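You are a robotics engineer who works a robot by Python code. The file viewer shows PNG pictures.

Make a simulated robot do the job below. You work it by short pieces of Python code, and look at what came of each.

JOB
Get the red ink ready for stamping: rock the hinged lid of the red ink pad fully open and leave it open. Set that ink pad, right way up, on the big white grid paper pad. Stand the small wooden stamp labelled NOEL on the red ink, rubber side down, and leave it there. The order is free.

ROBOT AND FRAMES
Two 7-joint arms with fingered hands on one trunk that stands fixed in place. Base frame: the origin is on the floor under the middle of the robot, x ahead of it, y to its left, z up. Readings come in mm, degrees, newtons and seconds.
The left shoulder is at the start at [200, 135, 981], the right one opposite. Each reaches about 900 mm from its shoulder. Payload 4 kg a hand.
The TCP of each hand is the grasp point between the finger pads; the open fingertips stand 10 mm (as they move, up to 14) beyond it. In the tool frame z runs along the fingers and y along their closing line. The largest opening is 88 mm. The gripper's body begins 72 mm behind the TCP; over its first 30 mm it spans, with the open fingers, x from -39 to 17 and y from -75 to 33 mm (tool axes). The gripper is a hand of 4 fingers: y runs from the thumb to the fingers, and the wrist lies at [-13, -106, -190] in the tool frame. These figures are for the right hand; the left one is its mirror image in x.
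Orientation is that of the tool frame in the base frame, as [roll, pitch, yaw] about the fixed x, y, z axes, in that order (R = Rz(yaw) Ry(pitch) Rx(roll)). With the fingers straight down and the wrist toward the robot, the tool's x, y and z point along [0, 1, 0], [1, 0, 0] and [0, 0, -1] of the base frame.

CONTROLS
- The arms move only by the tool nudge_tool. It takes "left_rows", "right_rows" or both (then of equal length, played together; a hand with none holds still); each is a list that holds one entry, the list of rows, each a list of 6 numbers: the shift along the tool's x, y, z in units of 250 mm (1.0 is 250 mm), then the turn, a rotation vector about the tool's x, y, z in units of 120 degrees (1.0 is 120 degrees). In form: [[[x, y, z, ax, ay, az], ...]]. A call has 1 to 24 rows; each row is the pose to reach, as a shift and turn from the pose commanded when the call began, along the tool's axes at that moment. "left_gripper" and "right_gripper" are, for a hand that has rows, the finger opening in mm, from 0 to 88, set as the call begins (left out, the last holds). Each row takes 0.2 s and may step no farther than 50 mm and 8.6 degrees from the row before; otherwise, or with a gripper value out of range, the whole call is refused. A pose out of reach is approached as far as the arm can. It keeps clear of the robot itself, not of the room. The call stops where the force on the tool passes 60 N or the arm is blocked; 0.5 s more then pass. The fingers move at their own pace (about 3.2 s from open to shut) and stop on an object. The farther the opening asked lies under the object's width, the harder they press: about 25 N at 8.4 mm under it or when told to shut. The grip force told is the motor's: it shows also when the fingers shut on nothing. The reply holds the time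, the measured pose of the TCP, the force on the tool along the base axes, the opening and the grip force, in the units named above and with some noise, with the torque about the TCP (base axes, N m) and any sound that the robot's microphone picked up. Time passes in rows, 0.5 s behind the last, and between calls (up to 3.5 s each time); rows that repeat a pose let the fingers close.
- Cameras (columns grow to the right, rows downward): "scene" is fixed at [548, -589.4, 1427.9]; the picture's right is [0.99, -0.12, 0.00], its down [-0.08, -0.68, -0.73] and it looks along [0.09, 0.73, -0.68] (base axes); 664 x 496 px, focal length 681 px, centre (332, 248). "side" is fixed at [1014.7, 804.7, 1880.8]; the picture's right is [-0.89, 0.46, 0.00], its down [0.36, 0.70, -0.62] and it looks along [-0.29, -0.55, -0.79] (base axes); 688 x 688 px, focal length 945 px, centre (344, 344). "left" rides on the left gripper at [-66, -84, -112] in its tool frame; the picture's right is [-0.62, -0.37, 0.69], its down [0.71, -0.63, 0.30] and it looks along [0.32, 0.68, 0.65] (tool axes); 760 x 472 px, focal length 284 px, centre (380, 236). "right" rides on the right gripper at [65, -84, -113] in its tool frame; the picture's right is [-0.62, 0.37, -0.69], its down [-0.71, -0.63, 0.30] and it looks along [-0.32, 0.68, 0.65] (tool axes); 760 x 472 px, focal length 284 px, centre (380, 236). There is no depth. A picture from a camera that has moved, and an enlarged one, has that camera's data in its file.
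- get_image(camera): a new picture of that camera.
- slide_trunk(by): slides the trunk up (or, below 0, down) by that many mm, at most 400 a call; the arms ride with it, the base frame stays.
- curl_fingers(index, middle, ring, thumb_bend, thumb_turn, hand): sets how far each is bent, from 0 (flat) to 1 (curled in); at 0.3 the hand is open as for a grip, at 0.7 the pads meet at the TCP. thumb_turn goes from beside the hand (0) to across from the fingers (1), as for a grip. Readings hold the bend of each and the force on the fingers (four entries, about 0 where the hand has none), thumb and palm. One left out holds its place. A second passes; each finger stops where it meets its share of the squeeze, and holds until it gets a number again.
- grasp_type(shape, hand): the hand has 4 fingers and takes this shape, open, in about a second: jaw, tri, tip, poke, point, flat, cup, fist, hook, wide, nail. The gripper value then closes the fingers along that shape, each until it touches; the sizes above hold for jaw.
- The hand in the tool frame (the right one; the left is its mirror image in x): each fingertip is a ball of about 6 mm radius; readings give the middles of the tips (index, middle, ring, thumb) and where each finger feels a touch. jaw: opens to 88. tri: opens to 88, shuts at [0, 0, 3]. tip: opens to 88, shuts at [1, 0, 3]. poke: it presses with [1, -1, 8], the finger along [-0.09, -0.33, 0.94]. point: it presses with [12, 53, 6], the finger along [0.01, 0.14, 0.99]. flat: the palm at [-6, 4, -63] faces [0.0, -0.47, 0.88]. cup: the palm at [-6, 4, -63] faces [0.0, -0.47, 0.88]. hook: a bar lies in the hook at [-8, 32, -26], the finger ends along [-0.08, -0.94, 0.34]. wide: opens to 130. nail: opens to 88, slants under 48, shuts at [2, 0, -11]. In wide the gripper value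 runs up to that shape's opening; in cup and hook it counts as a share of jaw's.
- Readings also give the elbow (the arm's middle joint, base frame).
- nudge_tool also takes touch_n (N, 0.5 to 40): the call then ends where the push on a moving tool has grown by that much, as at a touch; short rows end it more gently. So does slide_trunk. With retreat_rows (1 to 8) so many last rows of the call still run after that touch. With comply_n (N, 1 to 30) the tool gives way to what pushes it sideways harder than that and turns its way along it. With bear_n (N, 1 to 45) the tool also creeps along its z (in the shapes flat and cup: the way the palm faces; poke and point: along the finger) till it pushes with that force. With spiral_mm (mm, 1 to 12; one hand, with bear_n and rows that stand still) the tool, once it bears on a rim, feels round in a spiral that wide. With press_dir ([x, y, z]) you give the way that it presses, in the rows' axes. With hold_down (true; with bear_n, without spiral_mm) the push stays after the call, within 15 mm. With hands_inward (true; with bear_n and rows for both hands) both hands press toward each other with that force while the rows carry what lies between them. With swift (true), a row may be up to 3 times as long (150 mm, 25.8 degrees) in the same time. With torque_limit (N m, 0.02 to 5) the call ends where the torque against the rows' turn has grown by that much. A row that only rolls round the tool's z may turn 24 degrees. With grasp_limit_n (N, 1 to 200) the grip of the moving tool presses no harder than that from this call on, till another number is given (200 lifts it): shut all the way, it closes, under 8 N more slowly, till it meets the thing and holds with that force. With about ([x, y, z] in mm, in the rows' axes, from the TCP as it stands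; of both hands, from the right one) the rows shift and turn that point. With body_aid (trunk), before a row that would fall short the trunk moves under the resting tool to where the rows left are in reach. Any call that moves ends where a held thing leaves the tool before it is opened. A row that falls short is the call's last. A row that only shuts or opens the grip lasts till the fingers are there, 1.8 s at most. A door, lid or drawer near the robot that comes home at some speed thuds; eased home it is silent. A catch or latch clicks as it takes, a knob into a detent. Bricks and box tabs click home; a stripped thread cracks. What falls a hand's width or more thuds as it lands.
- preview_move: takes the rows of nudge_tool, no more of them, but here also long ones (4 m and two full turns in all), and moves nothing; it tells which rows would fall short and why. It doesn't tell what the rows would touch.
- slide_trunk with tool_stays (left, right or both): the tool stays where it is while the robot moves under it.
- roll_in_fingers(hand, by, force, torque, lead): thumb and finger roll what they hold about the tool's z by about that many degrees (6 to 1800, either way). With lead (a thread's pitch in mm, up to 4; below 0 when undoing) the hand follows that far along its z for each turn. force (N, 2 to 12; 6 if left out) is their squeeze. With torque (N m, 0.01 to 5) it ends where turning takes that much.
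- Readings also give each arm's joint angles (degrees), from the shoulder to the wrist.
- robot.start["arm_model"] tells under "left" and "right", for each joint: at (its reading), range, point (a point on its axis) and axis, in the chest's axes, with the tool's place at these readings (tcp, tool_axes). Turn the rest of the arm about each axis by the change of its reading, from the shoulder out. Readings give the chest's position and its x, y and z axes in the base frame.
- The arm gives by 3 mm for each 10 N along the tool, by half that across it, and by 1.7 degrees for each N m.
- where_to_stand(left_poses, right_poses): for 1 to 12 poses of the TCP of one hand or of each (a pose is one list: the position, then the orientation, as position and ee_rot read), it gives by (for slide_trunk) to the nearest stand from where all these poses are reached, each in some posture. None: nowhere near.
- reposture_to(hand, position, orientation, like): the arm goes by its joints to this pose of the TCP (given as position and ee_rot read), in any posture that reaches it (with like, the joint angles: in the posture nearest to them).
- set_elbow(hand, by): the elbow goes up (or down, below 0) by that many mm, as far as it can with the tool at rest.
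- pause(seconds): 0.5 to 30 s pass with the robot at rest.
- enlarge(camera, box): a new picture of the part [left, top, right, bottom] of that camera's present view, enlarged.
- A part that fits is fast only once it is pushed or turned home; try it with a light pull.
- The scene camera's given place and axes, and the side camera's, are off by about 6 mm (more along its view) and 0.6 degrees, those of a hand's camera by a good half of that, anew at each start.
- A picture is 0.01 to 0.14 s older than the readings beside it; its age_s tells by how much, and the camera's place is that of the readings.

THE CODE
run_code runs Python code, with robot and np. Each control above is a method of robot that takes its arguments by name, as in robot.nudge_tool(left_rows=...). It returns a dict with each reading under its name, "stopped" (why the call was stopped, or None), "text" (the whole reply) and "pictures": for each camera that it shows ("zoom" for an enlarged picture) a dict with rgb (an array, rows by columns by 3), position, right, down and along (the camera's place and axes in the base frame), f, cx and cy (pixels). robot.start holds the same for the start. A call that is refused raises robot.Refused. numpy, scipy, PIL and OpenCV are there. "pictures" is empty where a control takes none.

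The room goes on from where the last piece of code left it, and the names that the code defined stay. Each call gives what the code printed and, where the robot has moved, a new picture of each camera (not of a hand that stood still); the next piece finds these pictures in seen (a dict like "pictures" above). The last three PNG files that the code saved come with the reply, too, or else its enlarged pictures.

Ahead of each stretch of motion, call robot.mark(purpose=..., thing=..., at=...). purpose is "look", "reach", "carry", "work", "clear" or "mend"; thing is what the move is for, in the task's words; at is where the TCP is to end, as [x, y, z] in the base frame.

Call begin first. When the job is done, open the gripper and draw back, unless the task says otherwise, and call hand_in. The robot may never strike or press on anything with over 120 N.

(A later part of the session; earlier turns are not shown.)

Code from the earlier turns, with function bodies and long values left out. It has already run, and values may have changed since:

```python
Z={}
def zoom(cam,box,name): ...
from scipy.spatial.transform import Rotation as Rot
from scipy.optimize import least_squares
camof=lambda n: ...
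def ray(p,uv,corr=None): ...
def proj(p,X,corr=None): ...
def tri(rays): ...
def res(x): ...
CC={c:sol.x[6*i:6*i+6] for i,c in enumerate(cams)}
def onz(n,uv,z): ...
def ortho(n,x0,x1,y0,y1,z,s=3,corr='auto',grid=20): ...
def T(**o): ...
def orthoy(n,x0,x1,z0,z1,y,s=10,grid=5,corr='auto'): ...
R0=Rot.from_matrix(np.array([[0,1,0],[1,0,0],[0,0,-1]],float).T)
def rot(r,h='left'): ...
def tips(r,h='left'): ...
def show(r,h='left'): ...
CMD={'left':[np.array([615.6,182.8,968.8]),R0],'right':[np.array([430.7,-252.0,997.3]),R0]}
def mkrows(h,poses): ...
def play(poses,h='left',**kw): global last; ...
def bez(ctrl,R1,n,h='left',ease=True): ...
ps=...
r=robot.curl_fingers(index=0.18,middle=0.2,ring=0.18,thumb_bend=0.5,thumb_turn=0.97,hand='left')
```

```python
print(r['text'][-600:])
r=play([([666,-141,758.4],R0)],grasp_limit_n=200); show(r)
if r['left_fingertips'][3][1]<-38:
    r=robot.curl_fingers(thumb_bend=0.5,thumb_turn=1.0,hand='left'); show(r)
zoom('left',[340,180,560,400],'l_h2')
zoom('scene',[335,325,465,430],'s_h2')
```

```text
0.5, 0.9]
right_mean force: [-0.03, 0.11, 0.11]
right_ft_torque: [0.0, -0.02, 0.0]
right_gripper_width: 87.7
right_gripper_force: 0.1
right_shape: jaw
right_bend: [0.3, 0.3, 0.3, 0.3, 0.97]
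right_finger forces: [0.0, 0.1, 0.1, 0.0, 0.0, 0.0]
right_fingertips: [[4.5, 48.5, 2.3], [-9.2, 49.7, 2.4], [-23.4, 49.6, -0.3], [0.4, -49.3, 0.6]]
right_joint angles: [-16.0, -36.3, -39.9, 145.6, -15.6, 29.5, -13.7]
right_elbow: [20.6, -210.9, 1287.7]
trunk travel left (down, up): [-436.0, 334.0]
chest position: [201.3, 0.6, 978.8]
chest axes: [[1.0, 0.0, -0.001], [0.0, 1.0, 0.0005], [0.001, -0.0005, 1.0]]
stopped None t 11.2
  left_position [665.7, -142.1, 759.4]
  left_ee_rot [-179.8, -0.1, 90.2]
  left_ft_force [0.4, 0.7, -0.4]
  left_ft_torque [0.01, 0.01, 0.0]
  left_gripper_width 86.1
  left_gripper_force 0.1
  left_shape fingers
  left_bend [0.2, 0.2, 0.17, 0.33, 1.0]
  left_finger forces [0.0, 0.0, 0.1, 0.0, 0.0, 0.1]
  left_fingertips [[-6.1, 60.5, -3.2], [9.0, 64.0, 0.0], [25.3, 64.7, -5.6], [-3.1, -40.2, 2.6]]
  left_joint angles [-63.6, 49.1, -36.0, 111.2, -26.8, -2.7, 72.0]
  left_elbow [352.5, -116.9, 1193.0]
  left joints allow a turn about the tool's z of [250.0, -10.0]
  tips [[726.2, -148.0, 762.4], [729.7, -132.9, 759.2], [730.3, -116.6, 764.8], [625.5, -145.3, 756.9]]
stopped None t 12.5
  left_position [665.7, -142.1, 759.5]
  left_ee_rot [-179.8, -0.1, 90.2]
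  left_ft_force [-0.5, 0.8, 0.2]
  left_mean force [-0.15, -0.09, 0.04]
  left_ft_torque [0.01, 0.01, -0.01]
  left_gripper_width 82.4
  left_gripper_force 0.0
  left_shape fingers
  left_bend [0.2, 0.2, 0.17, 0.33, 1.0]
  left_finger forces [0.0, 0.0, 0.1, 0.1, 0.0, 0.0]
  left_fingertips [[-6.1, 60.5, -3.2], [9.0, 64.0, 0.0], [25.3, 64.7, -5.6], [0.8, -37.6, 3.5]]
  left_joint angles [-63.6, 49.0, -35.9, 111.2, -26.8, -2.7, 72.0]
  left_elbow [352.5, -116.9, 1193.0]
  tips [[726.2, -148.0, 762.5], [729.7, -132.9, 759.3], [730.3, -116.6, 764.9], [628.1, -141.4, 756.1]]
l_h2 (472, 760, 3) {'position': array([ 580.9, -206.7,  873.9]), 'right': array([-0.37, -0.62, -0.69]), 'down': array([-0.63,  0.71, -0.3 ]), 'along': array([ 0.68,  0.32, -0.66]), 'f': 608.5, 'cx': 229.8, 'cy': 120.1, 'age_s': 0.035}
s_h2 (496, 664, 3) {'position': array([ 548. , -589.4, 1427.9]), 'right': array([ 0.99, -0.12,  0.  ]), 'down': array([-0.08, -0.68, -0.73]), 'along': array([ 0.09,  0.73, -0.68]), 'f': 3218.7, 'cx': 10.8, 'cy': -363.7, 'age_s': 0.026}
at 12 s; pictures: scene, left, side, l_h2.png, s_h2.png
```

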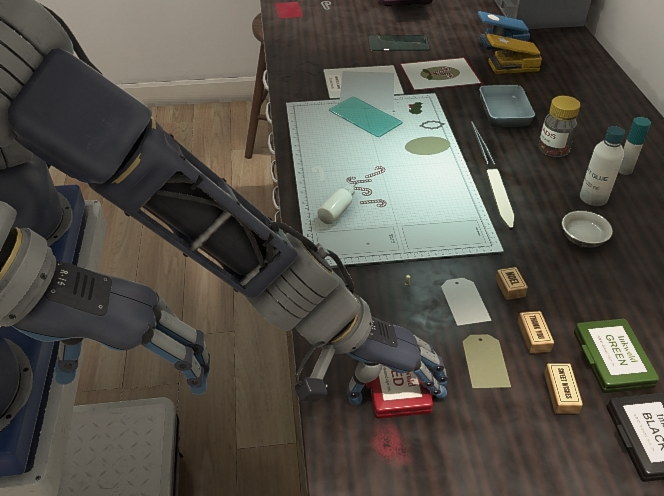

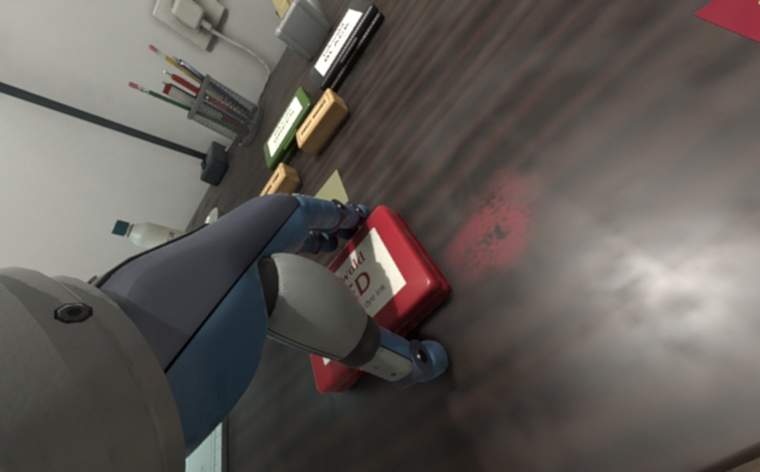

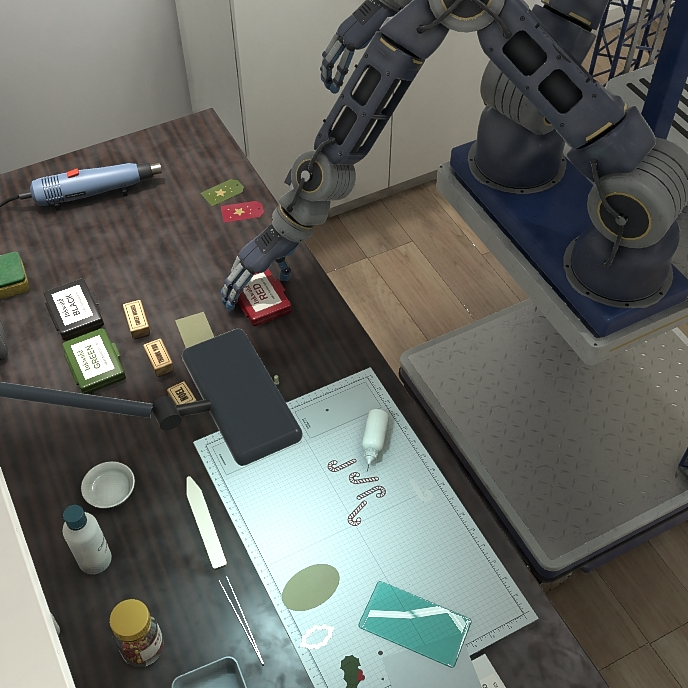

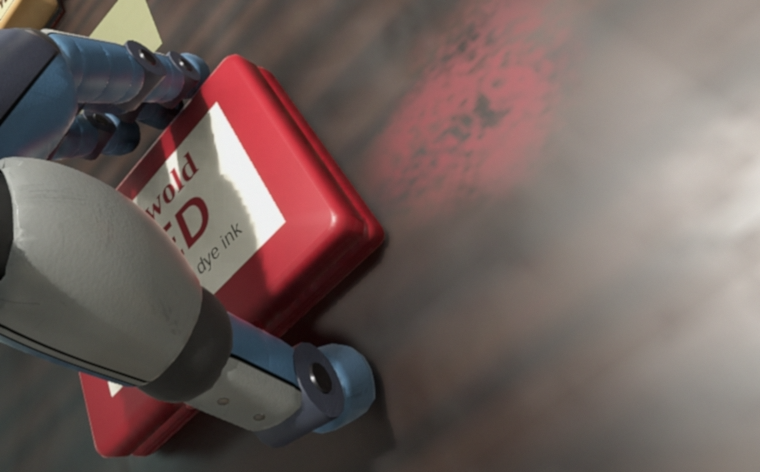

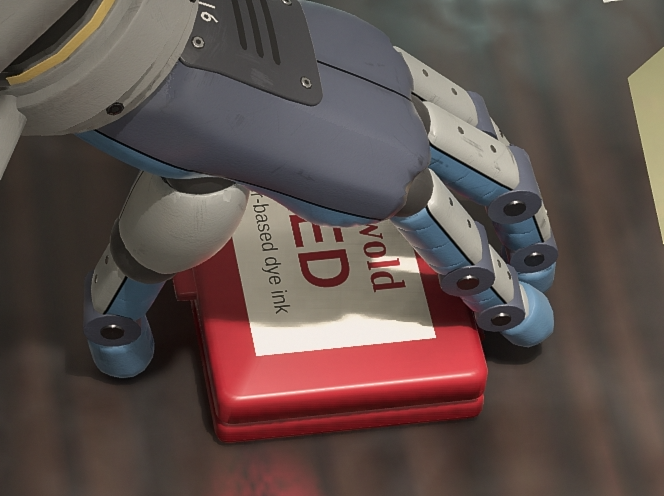

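```python
r=robot.curl_fingers(index=0.26,middle=0.28,ring=0.26,thumb_bend=0.65,thumb_turn=0.97,hand='left'); show(r)
zoom('left',[340,180,560,400],'l_h2')
zoom('scene',[335,325,465,430],'s_h2')
zoom('right',[220,85,330,185],'r_h2')
```

```text
stopped None t 13.8
  left_position [665.5, -141.3, 760.9]
  left_ee_rot [-179.6, 0.1, 90.0]
  left_ft_force [-1.3, -0.7, 4.2]
  left_mean force [-1.3, -0.15, 3.31]
  left_ft_torque [-0.03, 0.12, 0.02]
  left_gripper_width 63.3
  left_gripper_force 8.2
  left_shape fingers
  left_bend [0.22, 0.26, 0.25, 0.68, 0.99]
  left_finger forces [1.8, 2.8, 1.6, 0.0, 10.0, 0.0]
  left_fingertips [[-5.8, 58.5, -2.9], [9.2, 56.3, 3.4], [23.8, 57.2, -1.2], [-0.4, -18.9, 5.0]]
  left_touch [[-6.0, 50.4, -8.2], [9.8, 51.2, 2.3], [23.8, 51.5, -6.3], [-3.1, -18.5, 6.6]]
  left_joint angles [-63.2, 48.6, -35.5, 111.2, -27.0, -2.3, 71.8]
  left_elbow [350.2, -113.8, 1193.7]
  tips [[724.0, -147.1, 763.4], [721.8, -132.1, 757.1], [722.7, -117.5, 761.7], [646.6, -141.7, 756.0]]
l_h2 (472, 760, 3) {'position': array([ 581.8, -206.4,  876.3]), 'right': array([-0.37, -0.62, -0.69]), 'down': array([-0.63,  0.71, -0.3 ]), 'along': array([ 0.68,  0.32, -0.66]), 'f': 608.5, 'cx': 229.8, 'cy': 120.1, 'age_s': 0.035}
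s_h2 (496, 664, 3) {'position': array([ 548. , -589.4, 1427.9]), 'right': array([ 0.99, -0.12,  0.  ]), 'down': array([-0.08, -0.68, -0.73]), 'along': array([ 0.09,  0.73, -0.68]), 'f': 3218.7, 'cx': 10.8, 'cy': -363.7, 'age_s': 0.026}
r_h2 (472, 760, 3) {'position': array([ 346.5, -188.4, 1110.7]), 'right': array([ 0.37, -0.62,  0.69]), 'down': array([-0.63, -0.71, -0.3 ]), 'along': array([ 0.68, -0.32, -0.66]), 'f': 1338.6, 'cx': 875.6, 'cy': 712.7, 'age_s': 0.034}
at 14 s; pictures: scene, left, side, l_h2.png, s_h2.png, r_h2.png
```

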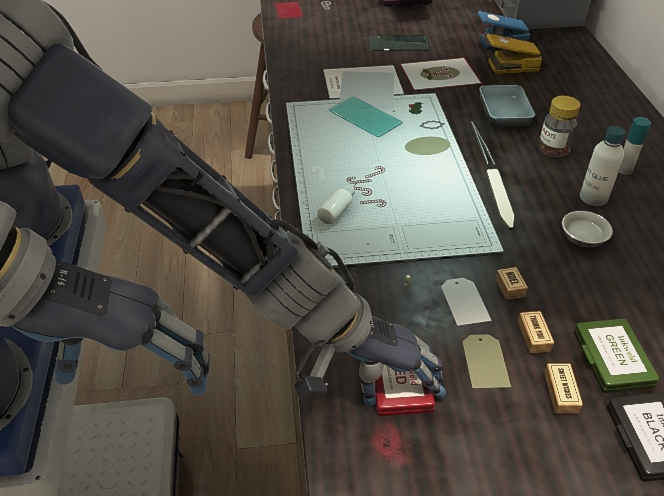

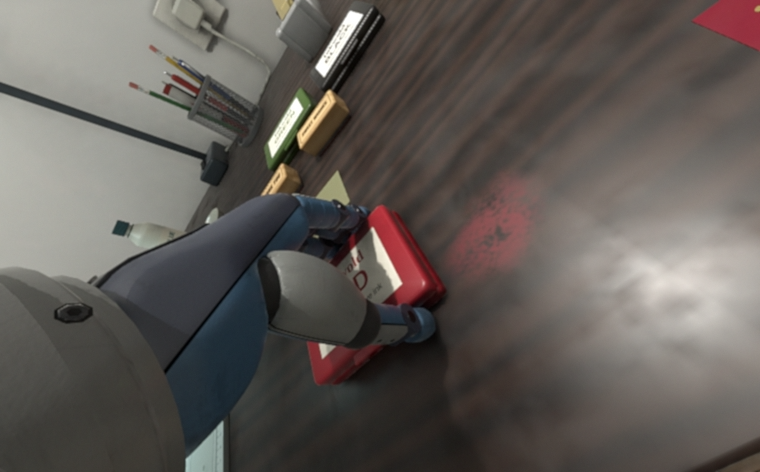

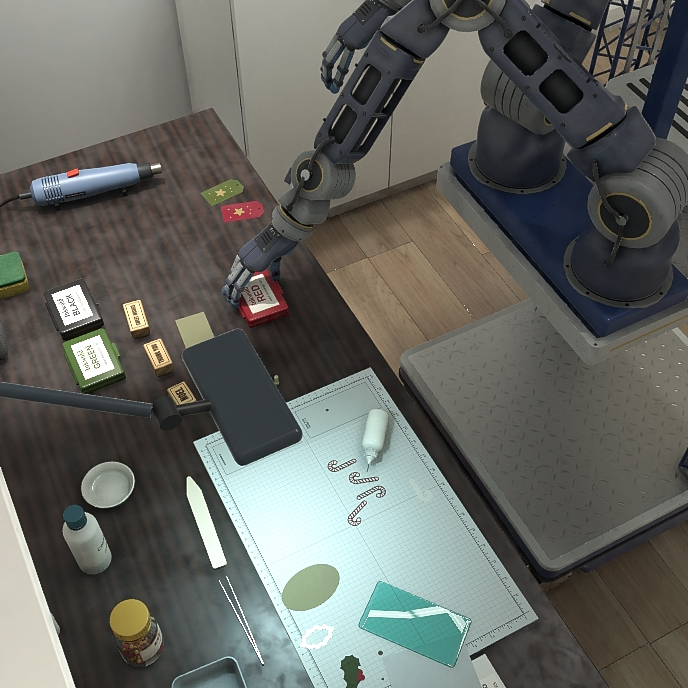

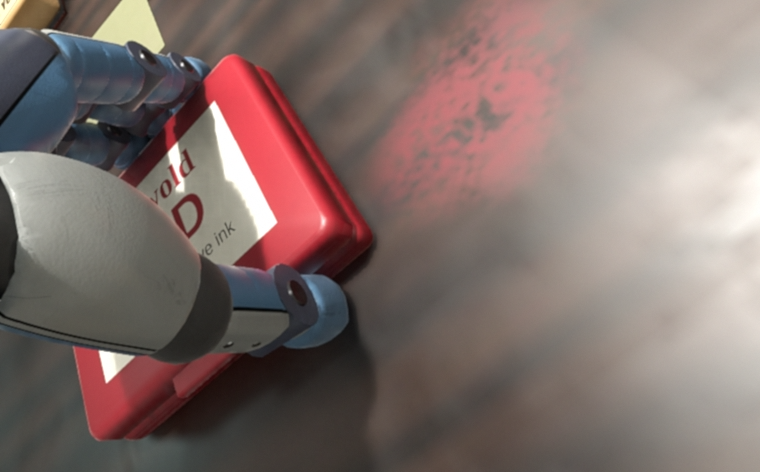

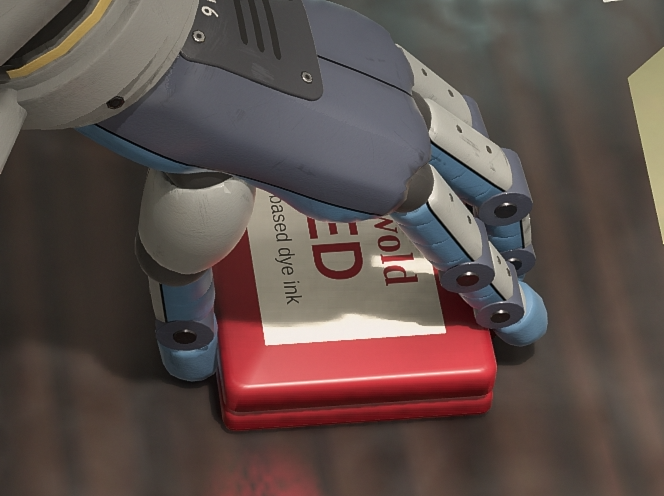

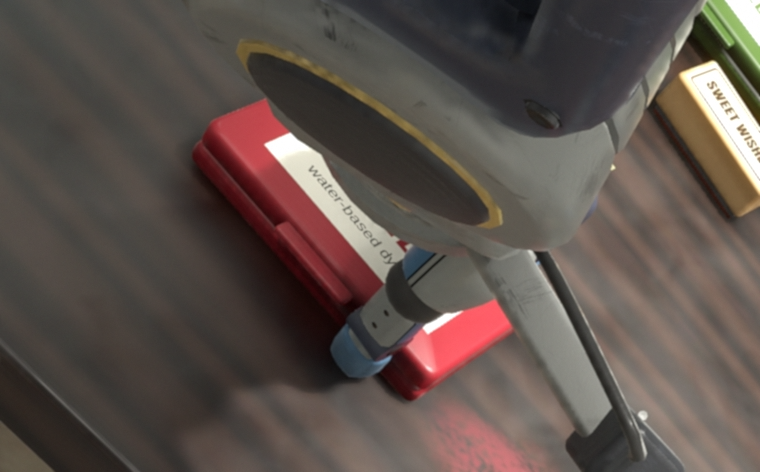

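```python
robot.mark(purpose='carry',thing='red ink pad',at=[712,120,766])
r=play([([666,-141,z],R0) for z in (761,765,770,776)]); show(r)
zoom('left',[340,180,560,400],'l_h2')
zoom('scene',[335,315,465,420],'s_h2')
zoom('right',[220,85,330,185],'r_h2')
```

```text
stopped None t 15.0
  left_position [666.7, -141.8, 777.5]
  left_ee_rot [-179.8, 0.1, 90.1]
  left_ft_force [-0.1, -0.5, -1.0]
  left_ft_torque [0.01, -0.01, -0.05]
  left_gripper_width 63.4
  left_gripper_force 9.6
  left_shape fingers
  left_bend [0.24, 0.29, 0.29, 0.59, 0.97]
  left_finger forces [3.1, 5.5, 1.2, 0.0, 9.5, 0.1]
  left_fingertips [[-5.4, 55.2, -0.6], [8.8, 50.9, 3.2], [24.6, 51.7, -0.8], [-4.6, -21.7, 3.7]]
  left_touch [[-5.6, 48.5, -7.4], [9.0, 46.7, 2.4], [24.3, 46.8, -3.7], [-4.9, -18.9, 2.9]]
  left_joint angles [-63.1, 46.1, -35.3, 111.4, -27.4, -0.5, 70.9]
  left_elbow [347.6, -106.2, 1207.4]
  left joints allow a turn about the tool's z of [250.0, -20.0]
  tips [[721.9, -147.1, 777.9], [717.6, -132.9, 774.1], [718.4, -117.1, 778.1], [645.0, -146.4, 773.9]]
l_h2 (472, 760, 3) {'position': array([ 580.6, -206.4,  891.6]), 'right': array([-0.37, -0.62, -0.69]), 'down': array([-0.63,  0.71, -0.3 ]), 'along': array([ 0.68,  0.33, -0.65]), 'f': 608.5, 'cx': 229.8, 'cy': 120.1, 'age_s': 0.051}
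s_h2 (496, 664, 3) {'position': array([ 548. , -589.4, 1427.9]), 'right': array([ 0.99, -0.12,  0.  ]), 'down': array([-0.08, -0.68, -0.73]), 'along': array([ 0.09,  0.73, -0.68]), 'f': 3218.7, 'cx': 10.8, 'cy': -316.5, 'age_s': 0.043}
r_h2 (472, 760, 3) {'position': array([ 346.7, -188.4, 1110.8]), 'right': array([ 0.37, -0.62,  0.69]), 'down': array([-0.63, -0.71, -0.3 ]), 'along': array([ 0.68, -0.32, -0.66]), 'f': 1338.6, 'cx': 875.6, 'cy': 712.7, 'age_s': 0.017}
at 15 s; pictures: scene, left, side, l_h2.png, s_h2.png, r_h2.png
```

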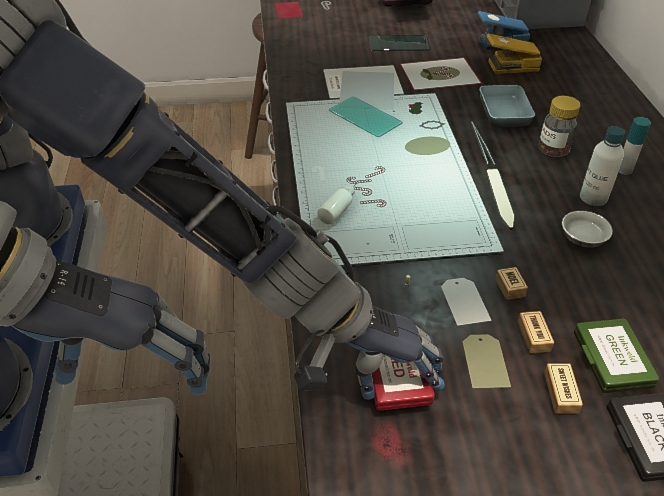

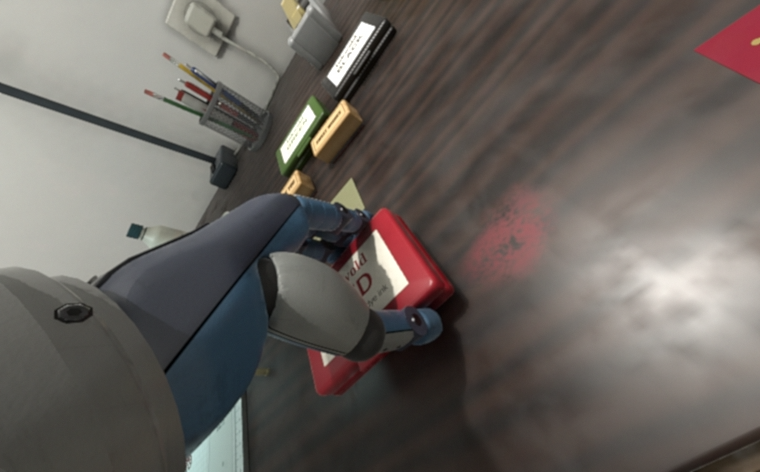

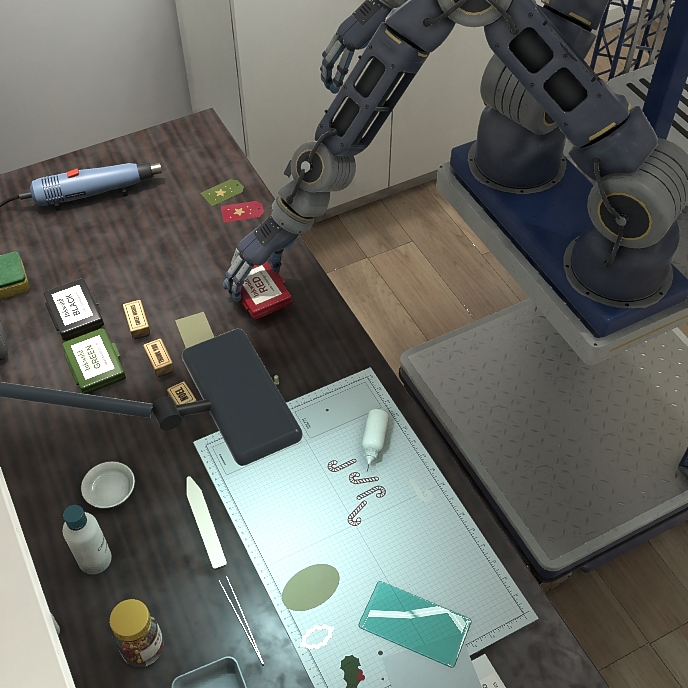

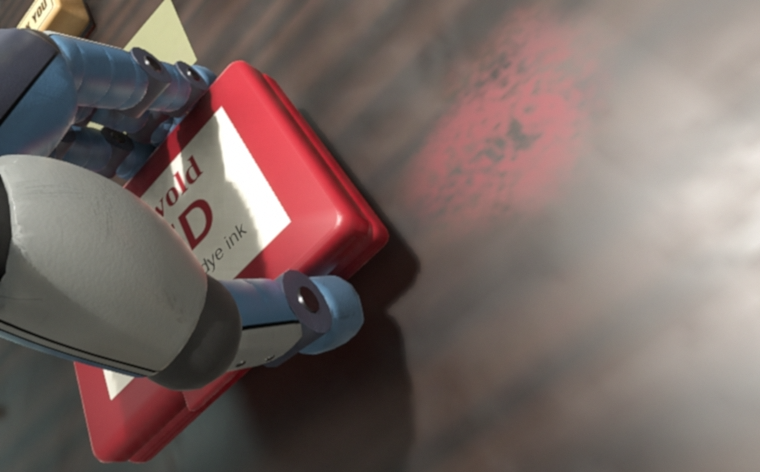

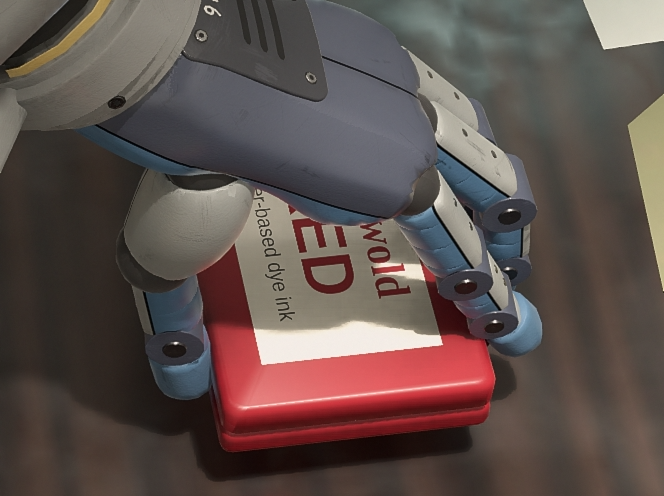

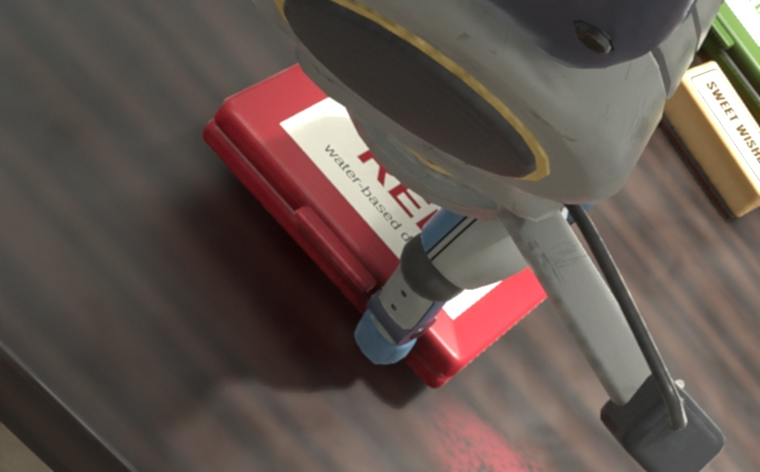

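```python
LBL={'A':[-22.1,35.25,18.6],'B':[22.1,35.25,18.6],'C':[22.1,-35.25,18.6],'D':[-22.1,-35.25,18.6]}
def fitpose(ob,x0,model=LBL,flat=False):
    def f(x):
        R=Rot.from_rotvec(x[3:])
        e=np.concatenate([proj(Z[n],x[:3]+R.apply(model[k]),CC[camof(n)])-uv for n,k,uv in ob])
        return np.r_[e,x[3:5]*(1e4 if flat else 0)]
    s=least_squares(f,np.r_[x0,0,0,0],x_scale='jac'); print('fit',s.x[:3],np.degrees(s.x[3:]),'res',s.fun.round(1))
    return s.x[:3],Rot.from_rotvec(s.x[3:])
pc,pR=fitpose([('l_h2','C',(221,106)),('l_h2','D',(291,221)),('l_h2','A',(108,400)),('s_h2','C',(443,345)),('s_h2','D',(261,365)),('r_h2','A',(279,123)),('r_h2','D',(452,319))],[680,-119,765])
fitpose([('l_h2','C',(221,106)),('l_h2','D',(291,221)),('l_h2','A',(108,400))],[680,-119,765])
```

```text
fit [ 678.33 -116.76  766.57] [3.76 1.27 2.11] res [ 2.9  0.1  3.4 -3.7  2.6 -0.9 -2.2 -3.6 -0.2 -1.8 -0.1 -4.2  0.1 -0.2  0.   0. ]
fit [ 678.25 -116.61  767.49] [3.08 0.62 1.23] res [-0.  0. -0. -0.  0. -0.  0.  0.]
at 15 s; pictures: none, as the robot has not moved
```

```python
pRm=Rot.from_rotvec(np.radians([3.3,0.9,1.7])); pcm=np.array([678.3,-116.7,767.0])
Rp=pRm.inv()*R0
off=pRm.inv().apply(CMD['left'][0]-pcm)
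tgt=np.array([750,145,755.0])+off
print(tgt)
robot.mark(purpose='carry',thing='red ink pad',at=[float(v) for v in tgt])
r=play(bez([[666,-138,835],tgt+[0,-3,80],tgt+[0,0,10]],Rp,15)); show(r)
zoom('left',[340,180,560,400],'l_h2')
zoom('scene',[350,160,480,270],'s_h2')
zoom('side',[240,370,360,490],'d_h2')
```

```text
[736.84 121.63 765.17]
stopped None t 18.4
  left_position [736.2, 121.0, 775.7]
  left_ee_rot [179.0, 3.1, 88.5]
  left_ft_force [0.2, 0.4, -1.1]
  left_ft_torque [-0.02, -0.04, -0.03]
  left_gripper_width 63.4
  left_gripper_force 9.5
  left_shape fingers
  left_bend [0.24, 0.29, 0.29, 0.59, 0.97]
  left_finger forces [3.1, 5.4, 1.2, 0.0, 9.6, 0.0]
  left_fingertips [[-5.4, 55.2, -0.6], [8.8, 50.9, 3.2], [24.6, 51.7, -0.8], [-4.6, -21.7, 3.7]]
  left_touch [[-5.9, 48.2, -6.6], [9.1, 47.1, 2.8], [23.8, 47.3, -2.1], [-4.9, -17.7, 2.4]]
  left_joint angles [-18.4, 42.0, -25.2, 115.4, -50.3, -22.2, 58.7]
  left_elbow [458.1, 66.7, 1225.1]
  left joints allow a turn about the tool's z of [340.0, -200.0]
  tips [[791.2, 114.2, 777.6], [787.4, 128.3, 772.9], [788.5, 144.3, 776.1], [714.4, 116.8, 771.9]]
l_h2 (472, 760, 3) {'position': array([647.8,  65. , 892.9]), 'right': array([-0.37, -0.65, -0.66]), 'down': array([-0.61,  0.71, -0.35]), 'along': array([ 0.7 ,  0.27, -0.66]), 'f': 608.5, 'cx': 229.8, 'cy': 120.1, 'age_s': 0.034}
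s_h2 (496, 664, 3) {'position': array([ 548. , -589.4, 1427.9]), 'right': array([ 0.99, -0.12,  0.  ]), 'down': array([-0.08, -0.68, -0.73]), 'along': array([ 0.09,  0.73, -0.68]), 'f': 3072.4, 'cx': -42.3, 'cy': 396.8, 'age_s': 0.025}
d_h2 (688, 688, 3) {'position': array([1014.7,  804.7, 1880.8]), 'right': array([-0.89,  0.46,  0.  ]), 'down': array([ 0.36,  0.7 , -0.62]), 'along': array([-0.29, -0.55, -0.79]), 'f': 5418.8, 'cx': 596.3, 'cy': -149.1, 'age_s': 0.036}
at 18 s; pictures: scene, left, side, l_h2.png, s_h2.png, d_h2.png
```

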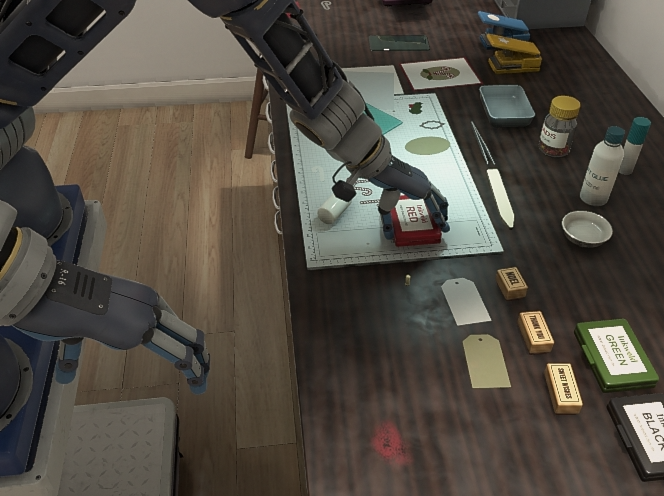

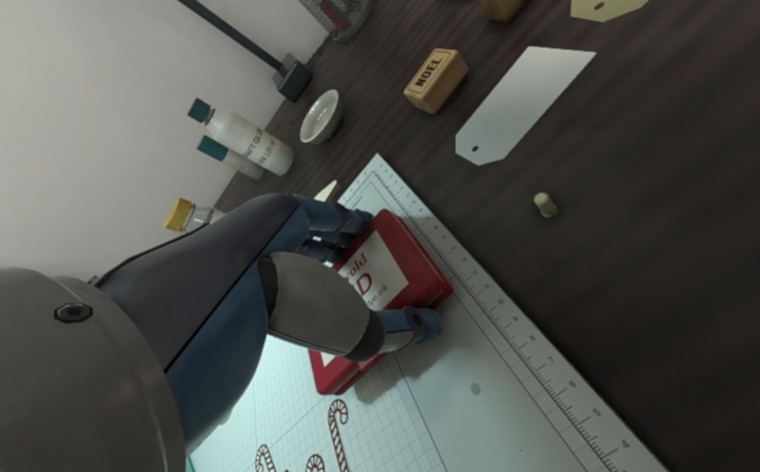

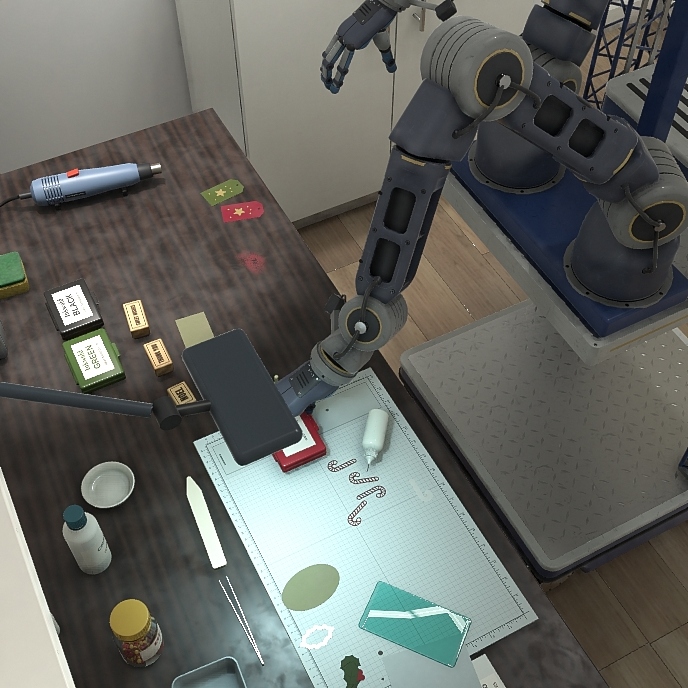

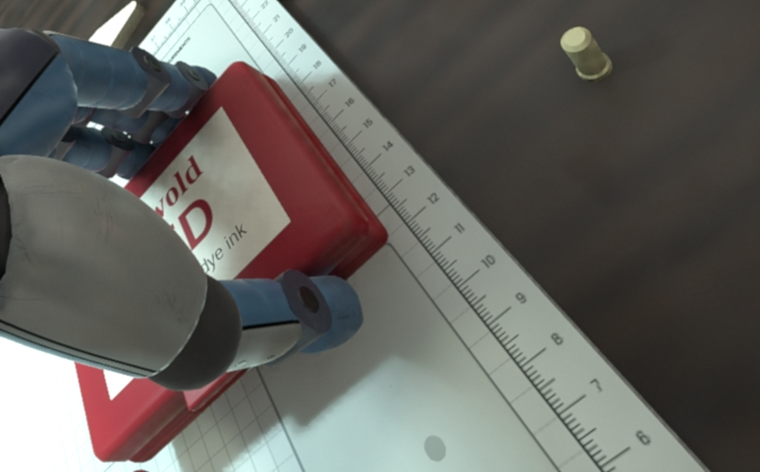

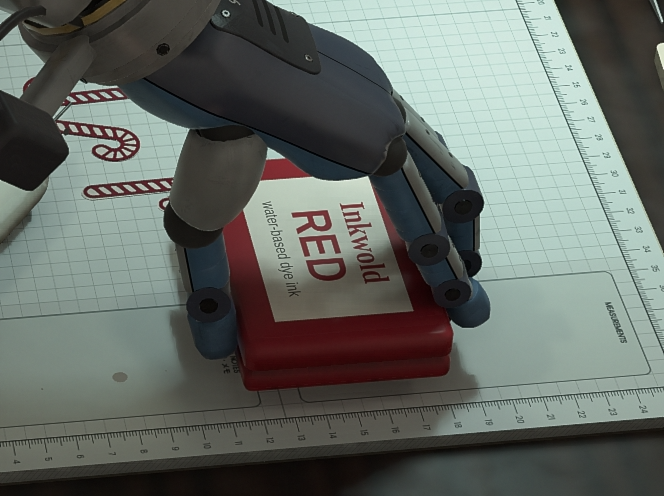

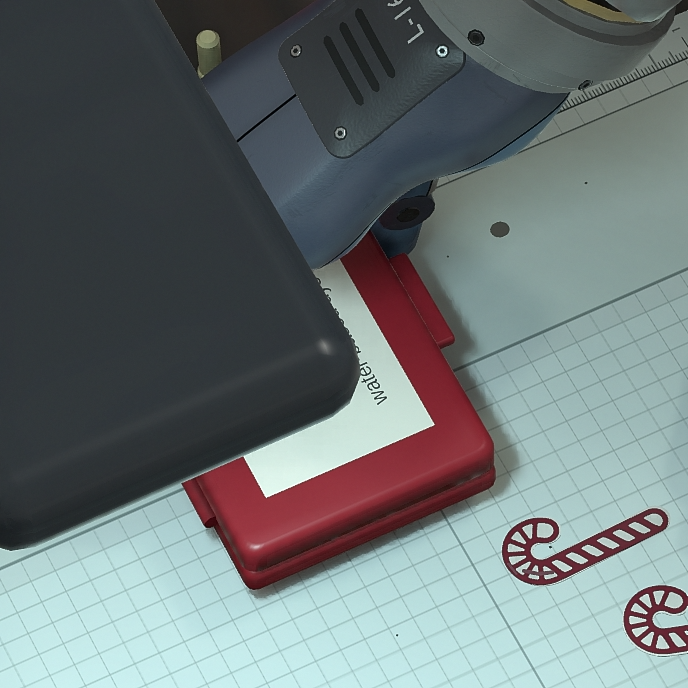

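```python
zoom('left',[380,30,500,130],'l_noel2')
ps=[(tgt+[0,0,dz],Rp) for dz in (7,4.5,3,2,1,0.2,-0.6,-1.4,-2.2,-3)]
r=play(ps,touch_n=2.5); show(r)
zoom('left',[340,180,560,400],'l_h2')
zoom('scene',[350,160,480,270],'s_h2')
```

```text
l_noel2 (472, 760, 3) {'position': array([647.8,  65. , 892.9]), 'right': array([-0.37, -0.65, -0.66]), 'down': array([-0.61,  0.71, -0.35]), 'along': array([ 0.7 ,  0.27, -0.66]), 'f': 1338.6, 'cx': 96.8, 'cy': 972.3, 'age_s': 0.034}
stopped stopped in row 7 (left hand): the force on the tool changed by as much as was asked; the commanded pose now lies on the row's line, as far along as the tool got t 20.3
  left_position [736.2, 120.1, 767.7]
  left_ee_rot [179.0, 3.1, 88.5]
  left_ft_force [-0.6, -0.7, 0.6]
  left_ft_torque [0.0, 0.03, 0.0]
  left_gripper_width 63.4
  left_gripper_force 9.9
  left_shape fingers
  left_bend [0.24, 0.29, 0.29, 0.59, 0.97]
  left_finger forces [3.1, 5.4, 1.1, 0.1, 9.7, 0.0]
  left_fingertips [[-5.4, 55.2, -0.6], [8.8, 50.9, 3.2], [24.5, 50.4, -0.9], [-4.6, -21.7, 3.7]]
  left_touch [[-6.4, 48.0, -5.9], [9.1, 46.7, 2.3], [24.1, 46.7, -2.5], [-5.4, -18.7, 3.7]]
  left_joint angles [-19.0, 43.6, -25.9, 115.4, -48.2, -23.4, 57.4]
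  left_elbow [462.8, 58.9, 1216.5]
  left joints allow a turn about the tool's z of [340.0, -200.0]
  tips [[791.2, 113.3, 769.6], [787.4, 127.4, 764.9], [787.2, 143.3, 768.2], [714.4, 115.9, 763.9]]
l_h2 (472, 760, 3) {'position': array([647.5,  63.4, 881.4]), 'right': array([-0.37, -0.65, -0.67]), 'down': array([-0.6 ,  0.71, -0.36]), 'along': array([ 0.7 ,  0.27, -0.66]), 'f': 608.5, 'cx': 229.8, 'cy': 120.1, 'age_s': 0.03}
s_h2 (496, 664, 3) {'position': array([ 548. , -589.4, 1427.9]), 'right': array([ 0.99, -0.12,  0.  ]), 'down': array([-0.08, -0.68, -0.73]), 'along': array([ 0.09,  0.73, -0.68]), 'f': 3072.4, 'cx': -42.3, 'cy': 396.8, 'age_s': 0.022}
at 20 s; pictures: scene, left, side, l_noel2.png, l_h2.png, s_h2.png
```

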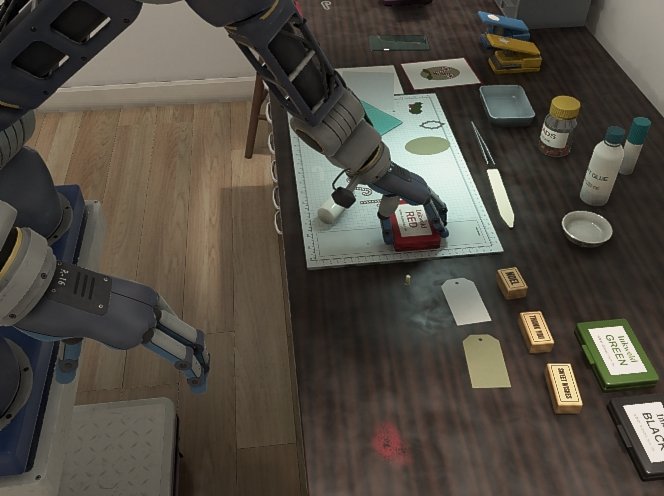

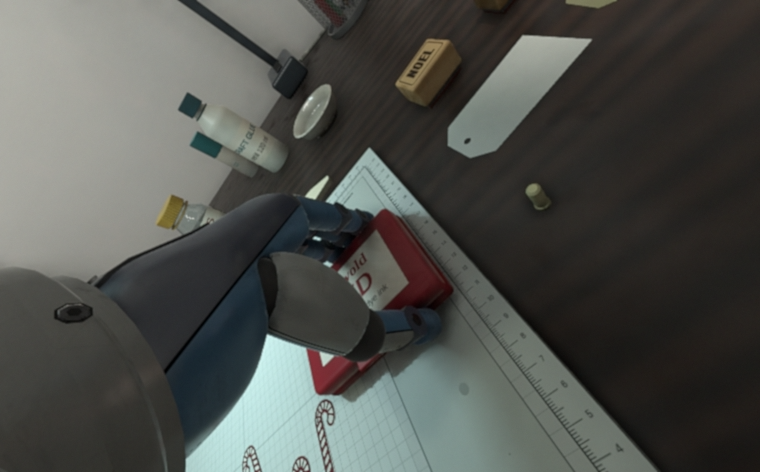

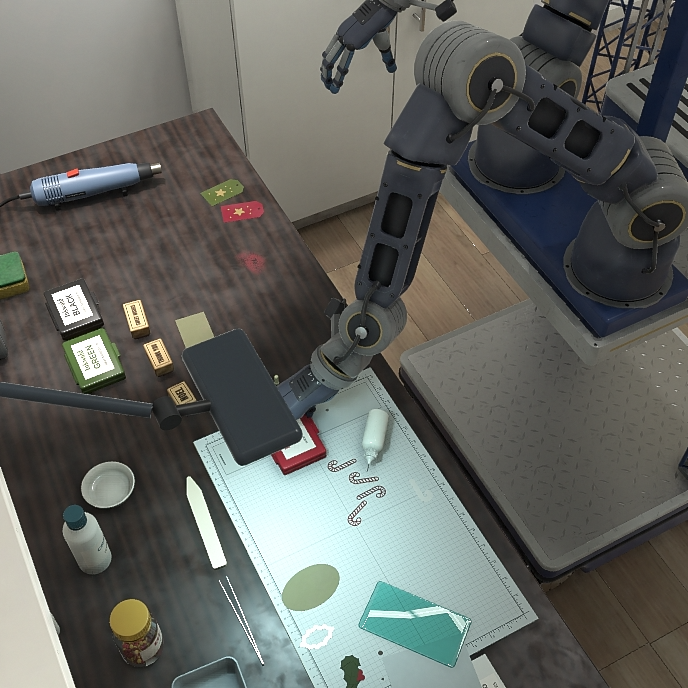

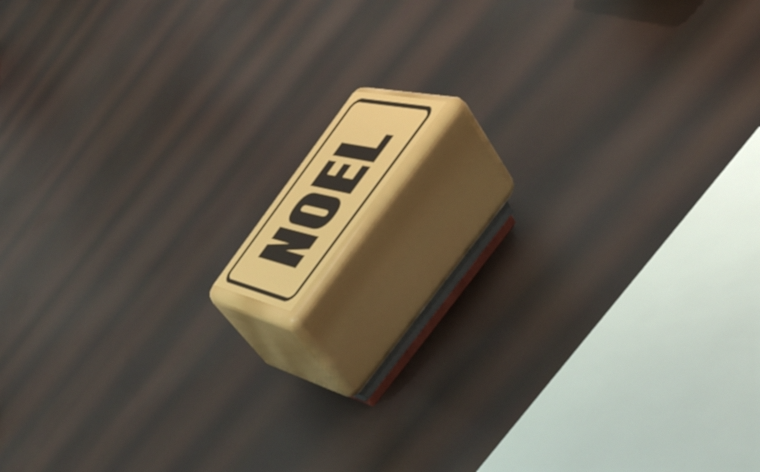

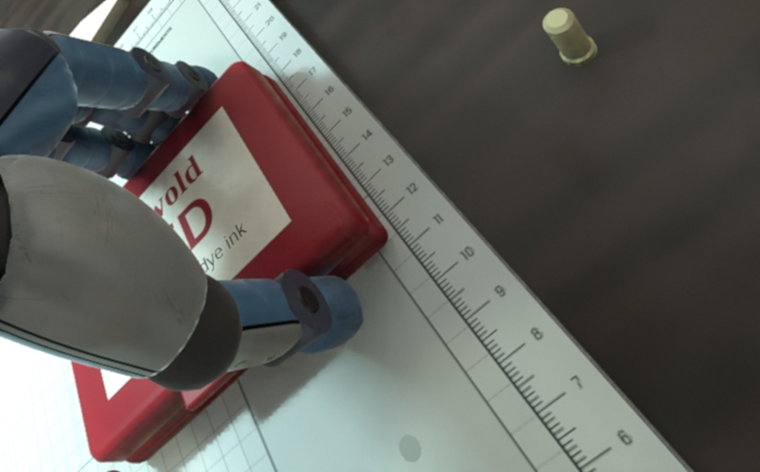

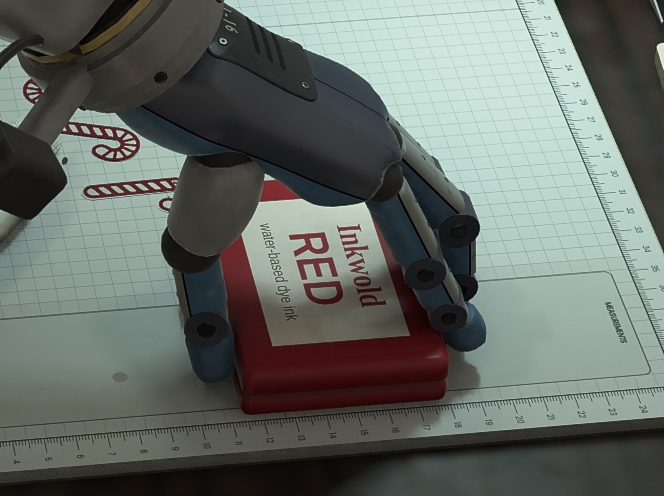

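```python
CMD['left']=[np.array([tgt[0],tgt[1],767.0]),Rp]
def Rt(a): return Rot.from_euler('y',-a,degrees=True)*R0
print(Rt(33).as_matrix())
print(robot.preview_move(left_rows=mkrows('left',[([722,145,797],Rt(33)),([730,145,771],Rt(35)),([760,145,830],Rt(25)),([810,145,835],Rt(0)),([865,145,775],Rt(0))]))['text'])
robot.mark(purpose='clear',thing='red ink pad',at=[722,145,797])
r=robot.curl_fingers(index=0.17,middle=0.2,ring=0.2,thumb_bend=0.3,thumb_turn=0.97,hand='left'); show(r)
zoom('left',[340,180,560,400],'l_h2')
zoom('scene',[350,160,480,270],'s_h2')
```

```text
[[ 0.    0.84  0.54]
 [ 1.    0.    0.  ]
 [ 0.    0.54 -0.84]]
every row is in reach
left fingertips at the last pose, as now bent (base frame): [[921.0, 138.0, 776.0], [916.0, 153.0, 773.0], [916.0, 168.0, 777.0], [843.0, 139.0, 772.0]]
stopped None t 21.2
  left_position [736.2, 120.2, 767.4]
  left_ee_rot [178.9, 3.0, 88.5]
  left_ft_force [-0.3, -0.6, -0.2]
  left_mean force [0.08, 0.07, 0.0]
  left_ft_torque [-0.03, -0.02, 0.01]
  left_gripper_width 102.5
  left_gripper_force 0.0
  left_shape fingers
  left_bend [0.17, 0.19, 0.19, 0.28, 0.95]
  left_finger forces [0.1, 0.1, 0.0, 0.1, 0.0, 0.1]
  left_fingertips [[-6.7, 64.1, -4.9], [10.2, 64.5, 0.1], [24.7, 63.2, -5.4], [-3.7, -53.1, 1.0]]
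  left_joint angles [-19.1, 43.6, -26.0, 115.4, -48.2, -23.4, 57.4]
  left_elbow [462.8, 58.9, 1216.5]
  tips [[800.0, 112.2, 773.9], [800.9, 128.8, 768.0], [799.9, 143.6, 772.7], [683.0, 117.8, 765.6]]
l_h2 (472, 760, 3) {'position': array([647.6,  63.4, 881.2]), 'right': array([-0.37, -0.65, -0.67]), 'down': array([-0.6 ,  0.71, -0.35]), 'along': array([ 0.7 ,  0.27, -0.66]), 'f': 608.5, 'cx': 229.8, 'cy': 120.1, 'age_s': 0.05}
s_h2 (496, 664, 3) {'position': array([ 548. , -589.4, 1427.9]), 'right': array([ 0.99, -0.12,  0.  ]), 'down': array([-0.08, -0.68, -0.73]), 'along': array([ 0.09,  0.73, -0.68]), 'f': 3072.4, 'cx': -42.3, 'cy': 396.8, 'age_s': 0.042}
at 21 s; pictures: scene, left, side, l_h2.png, s_h2.png
```

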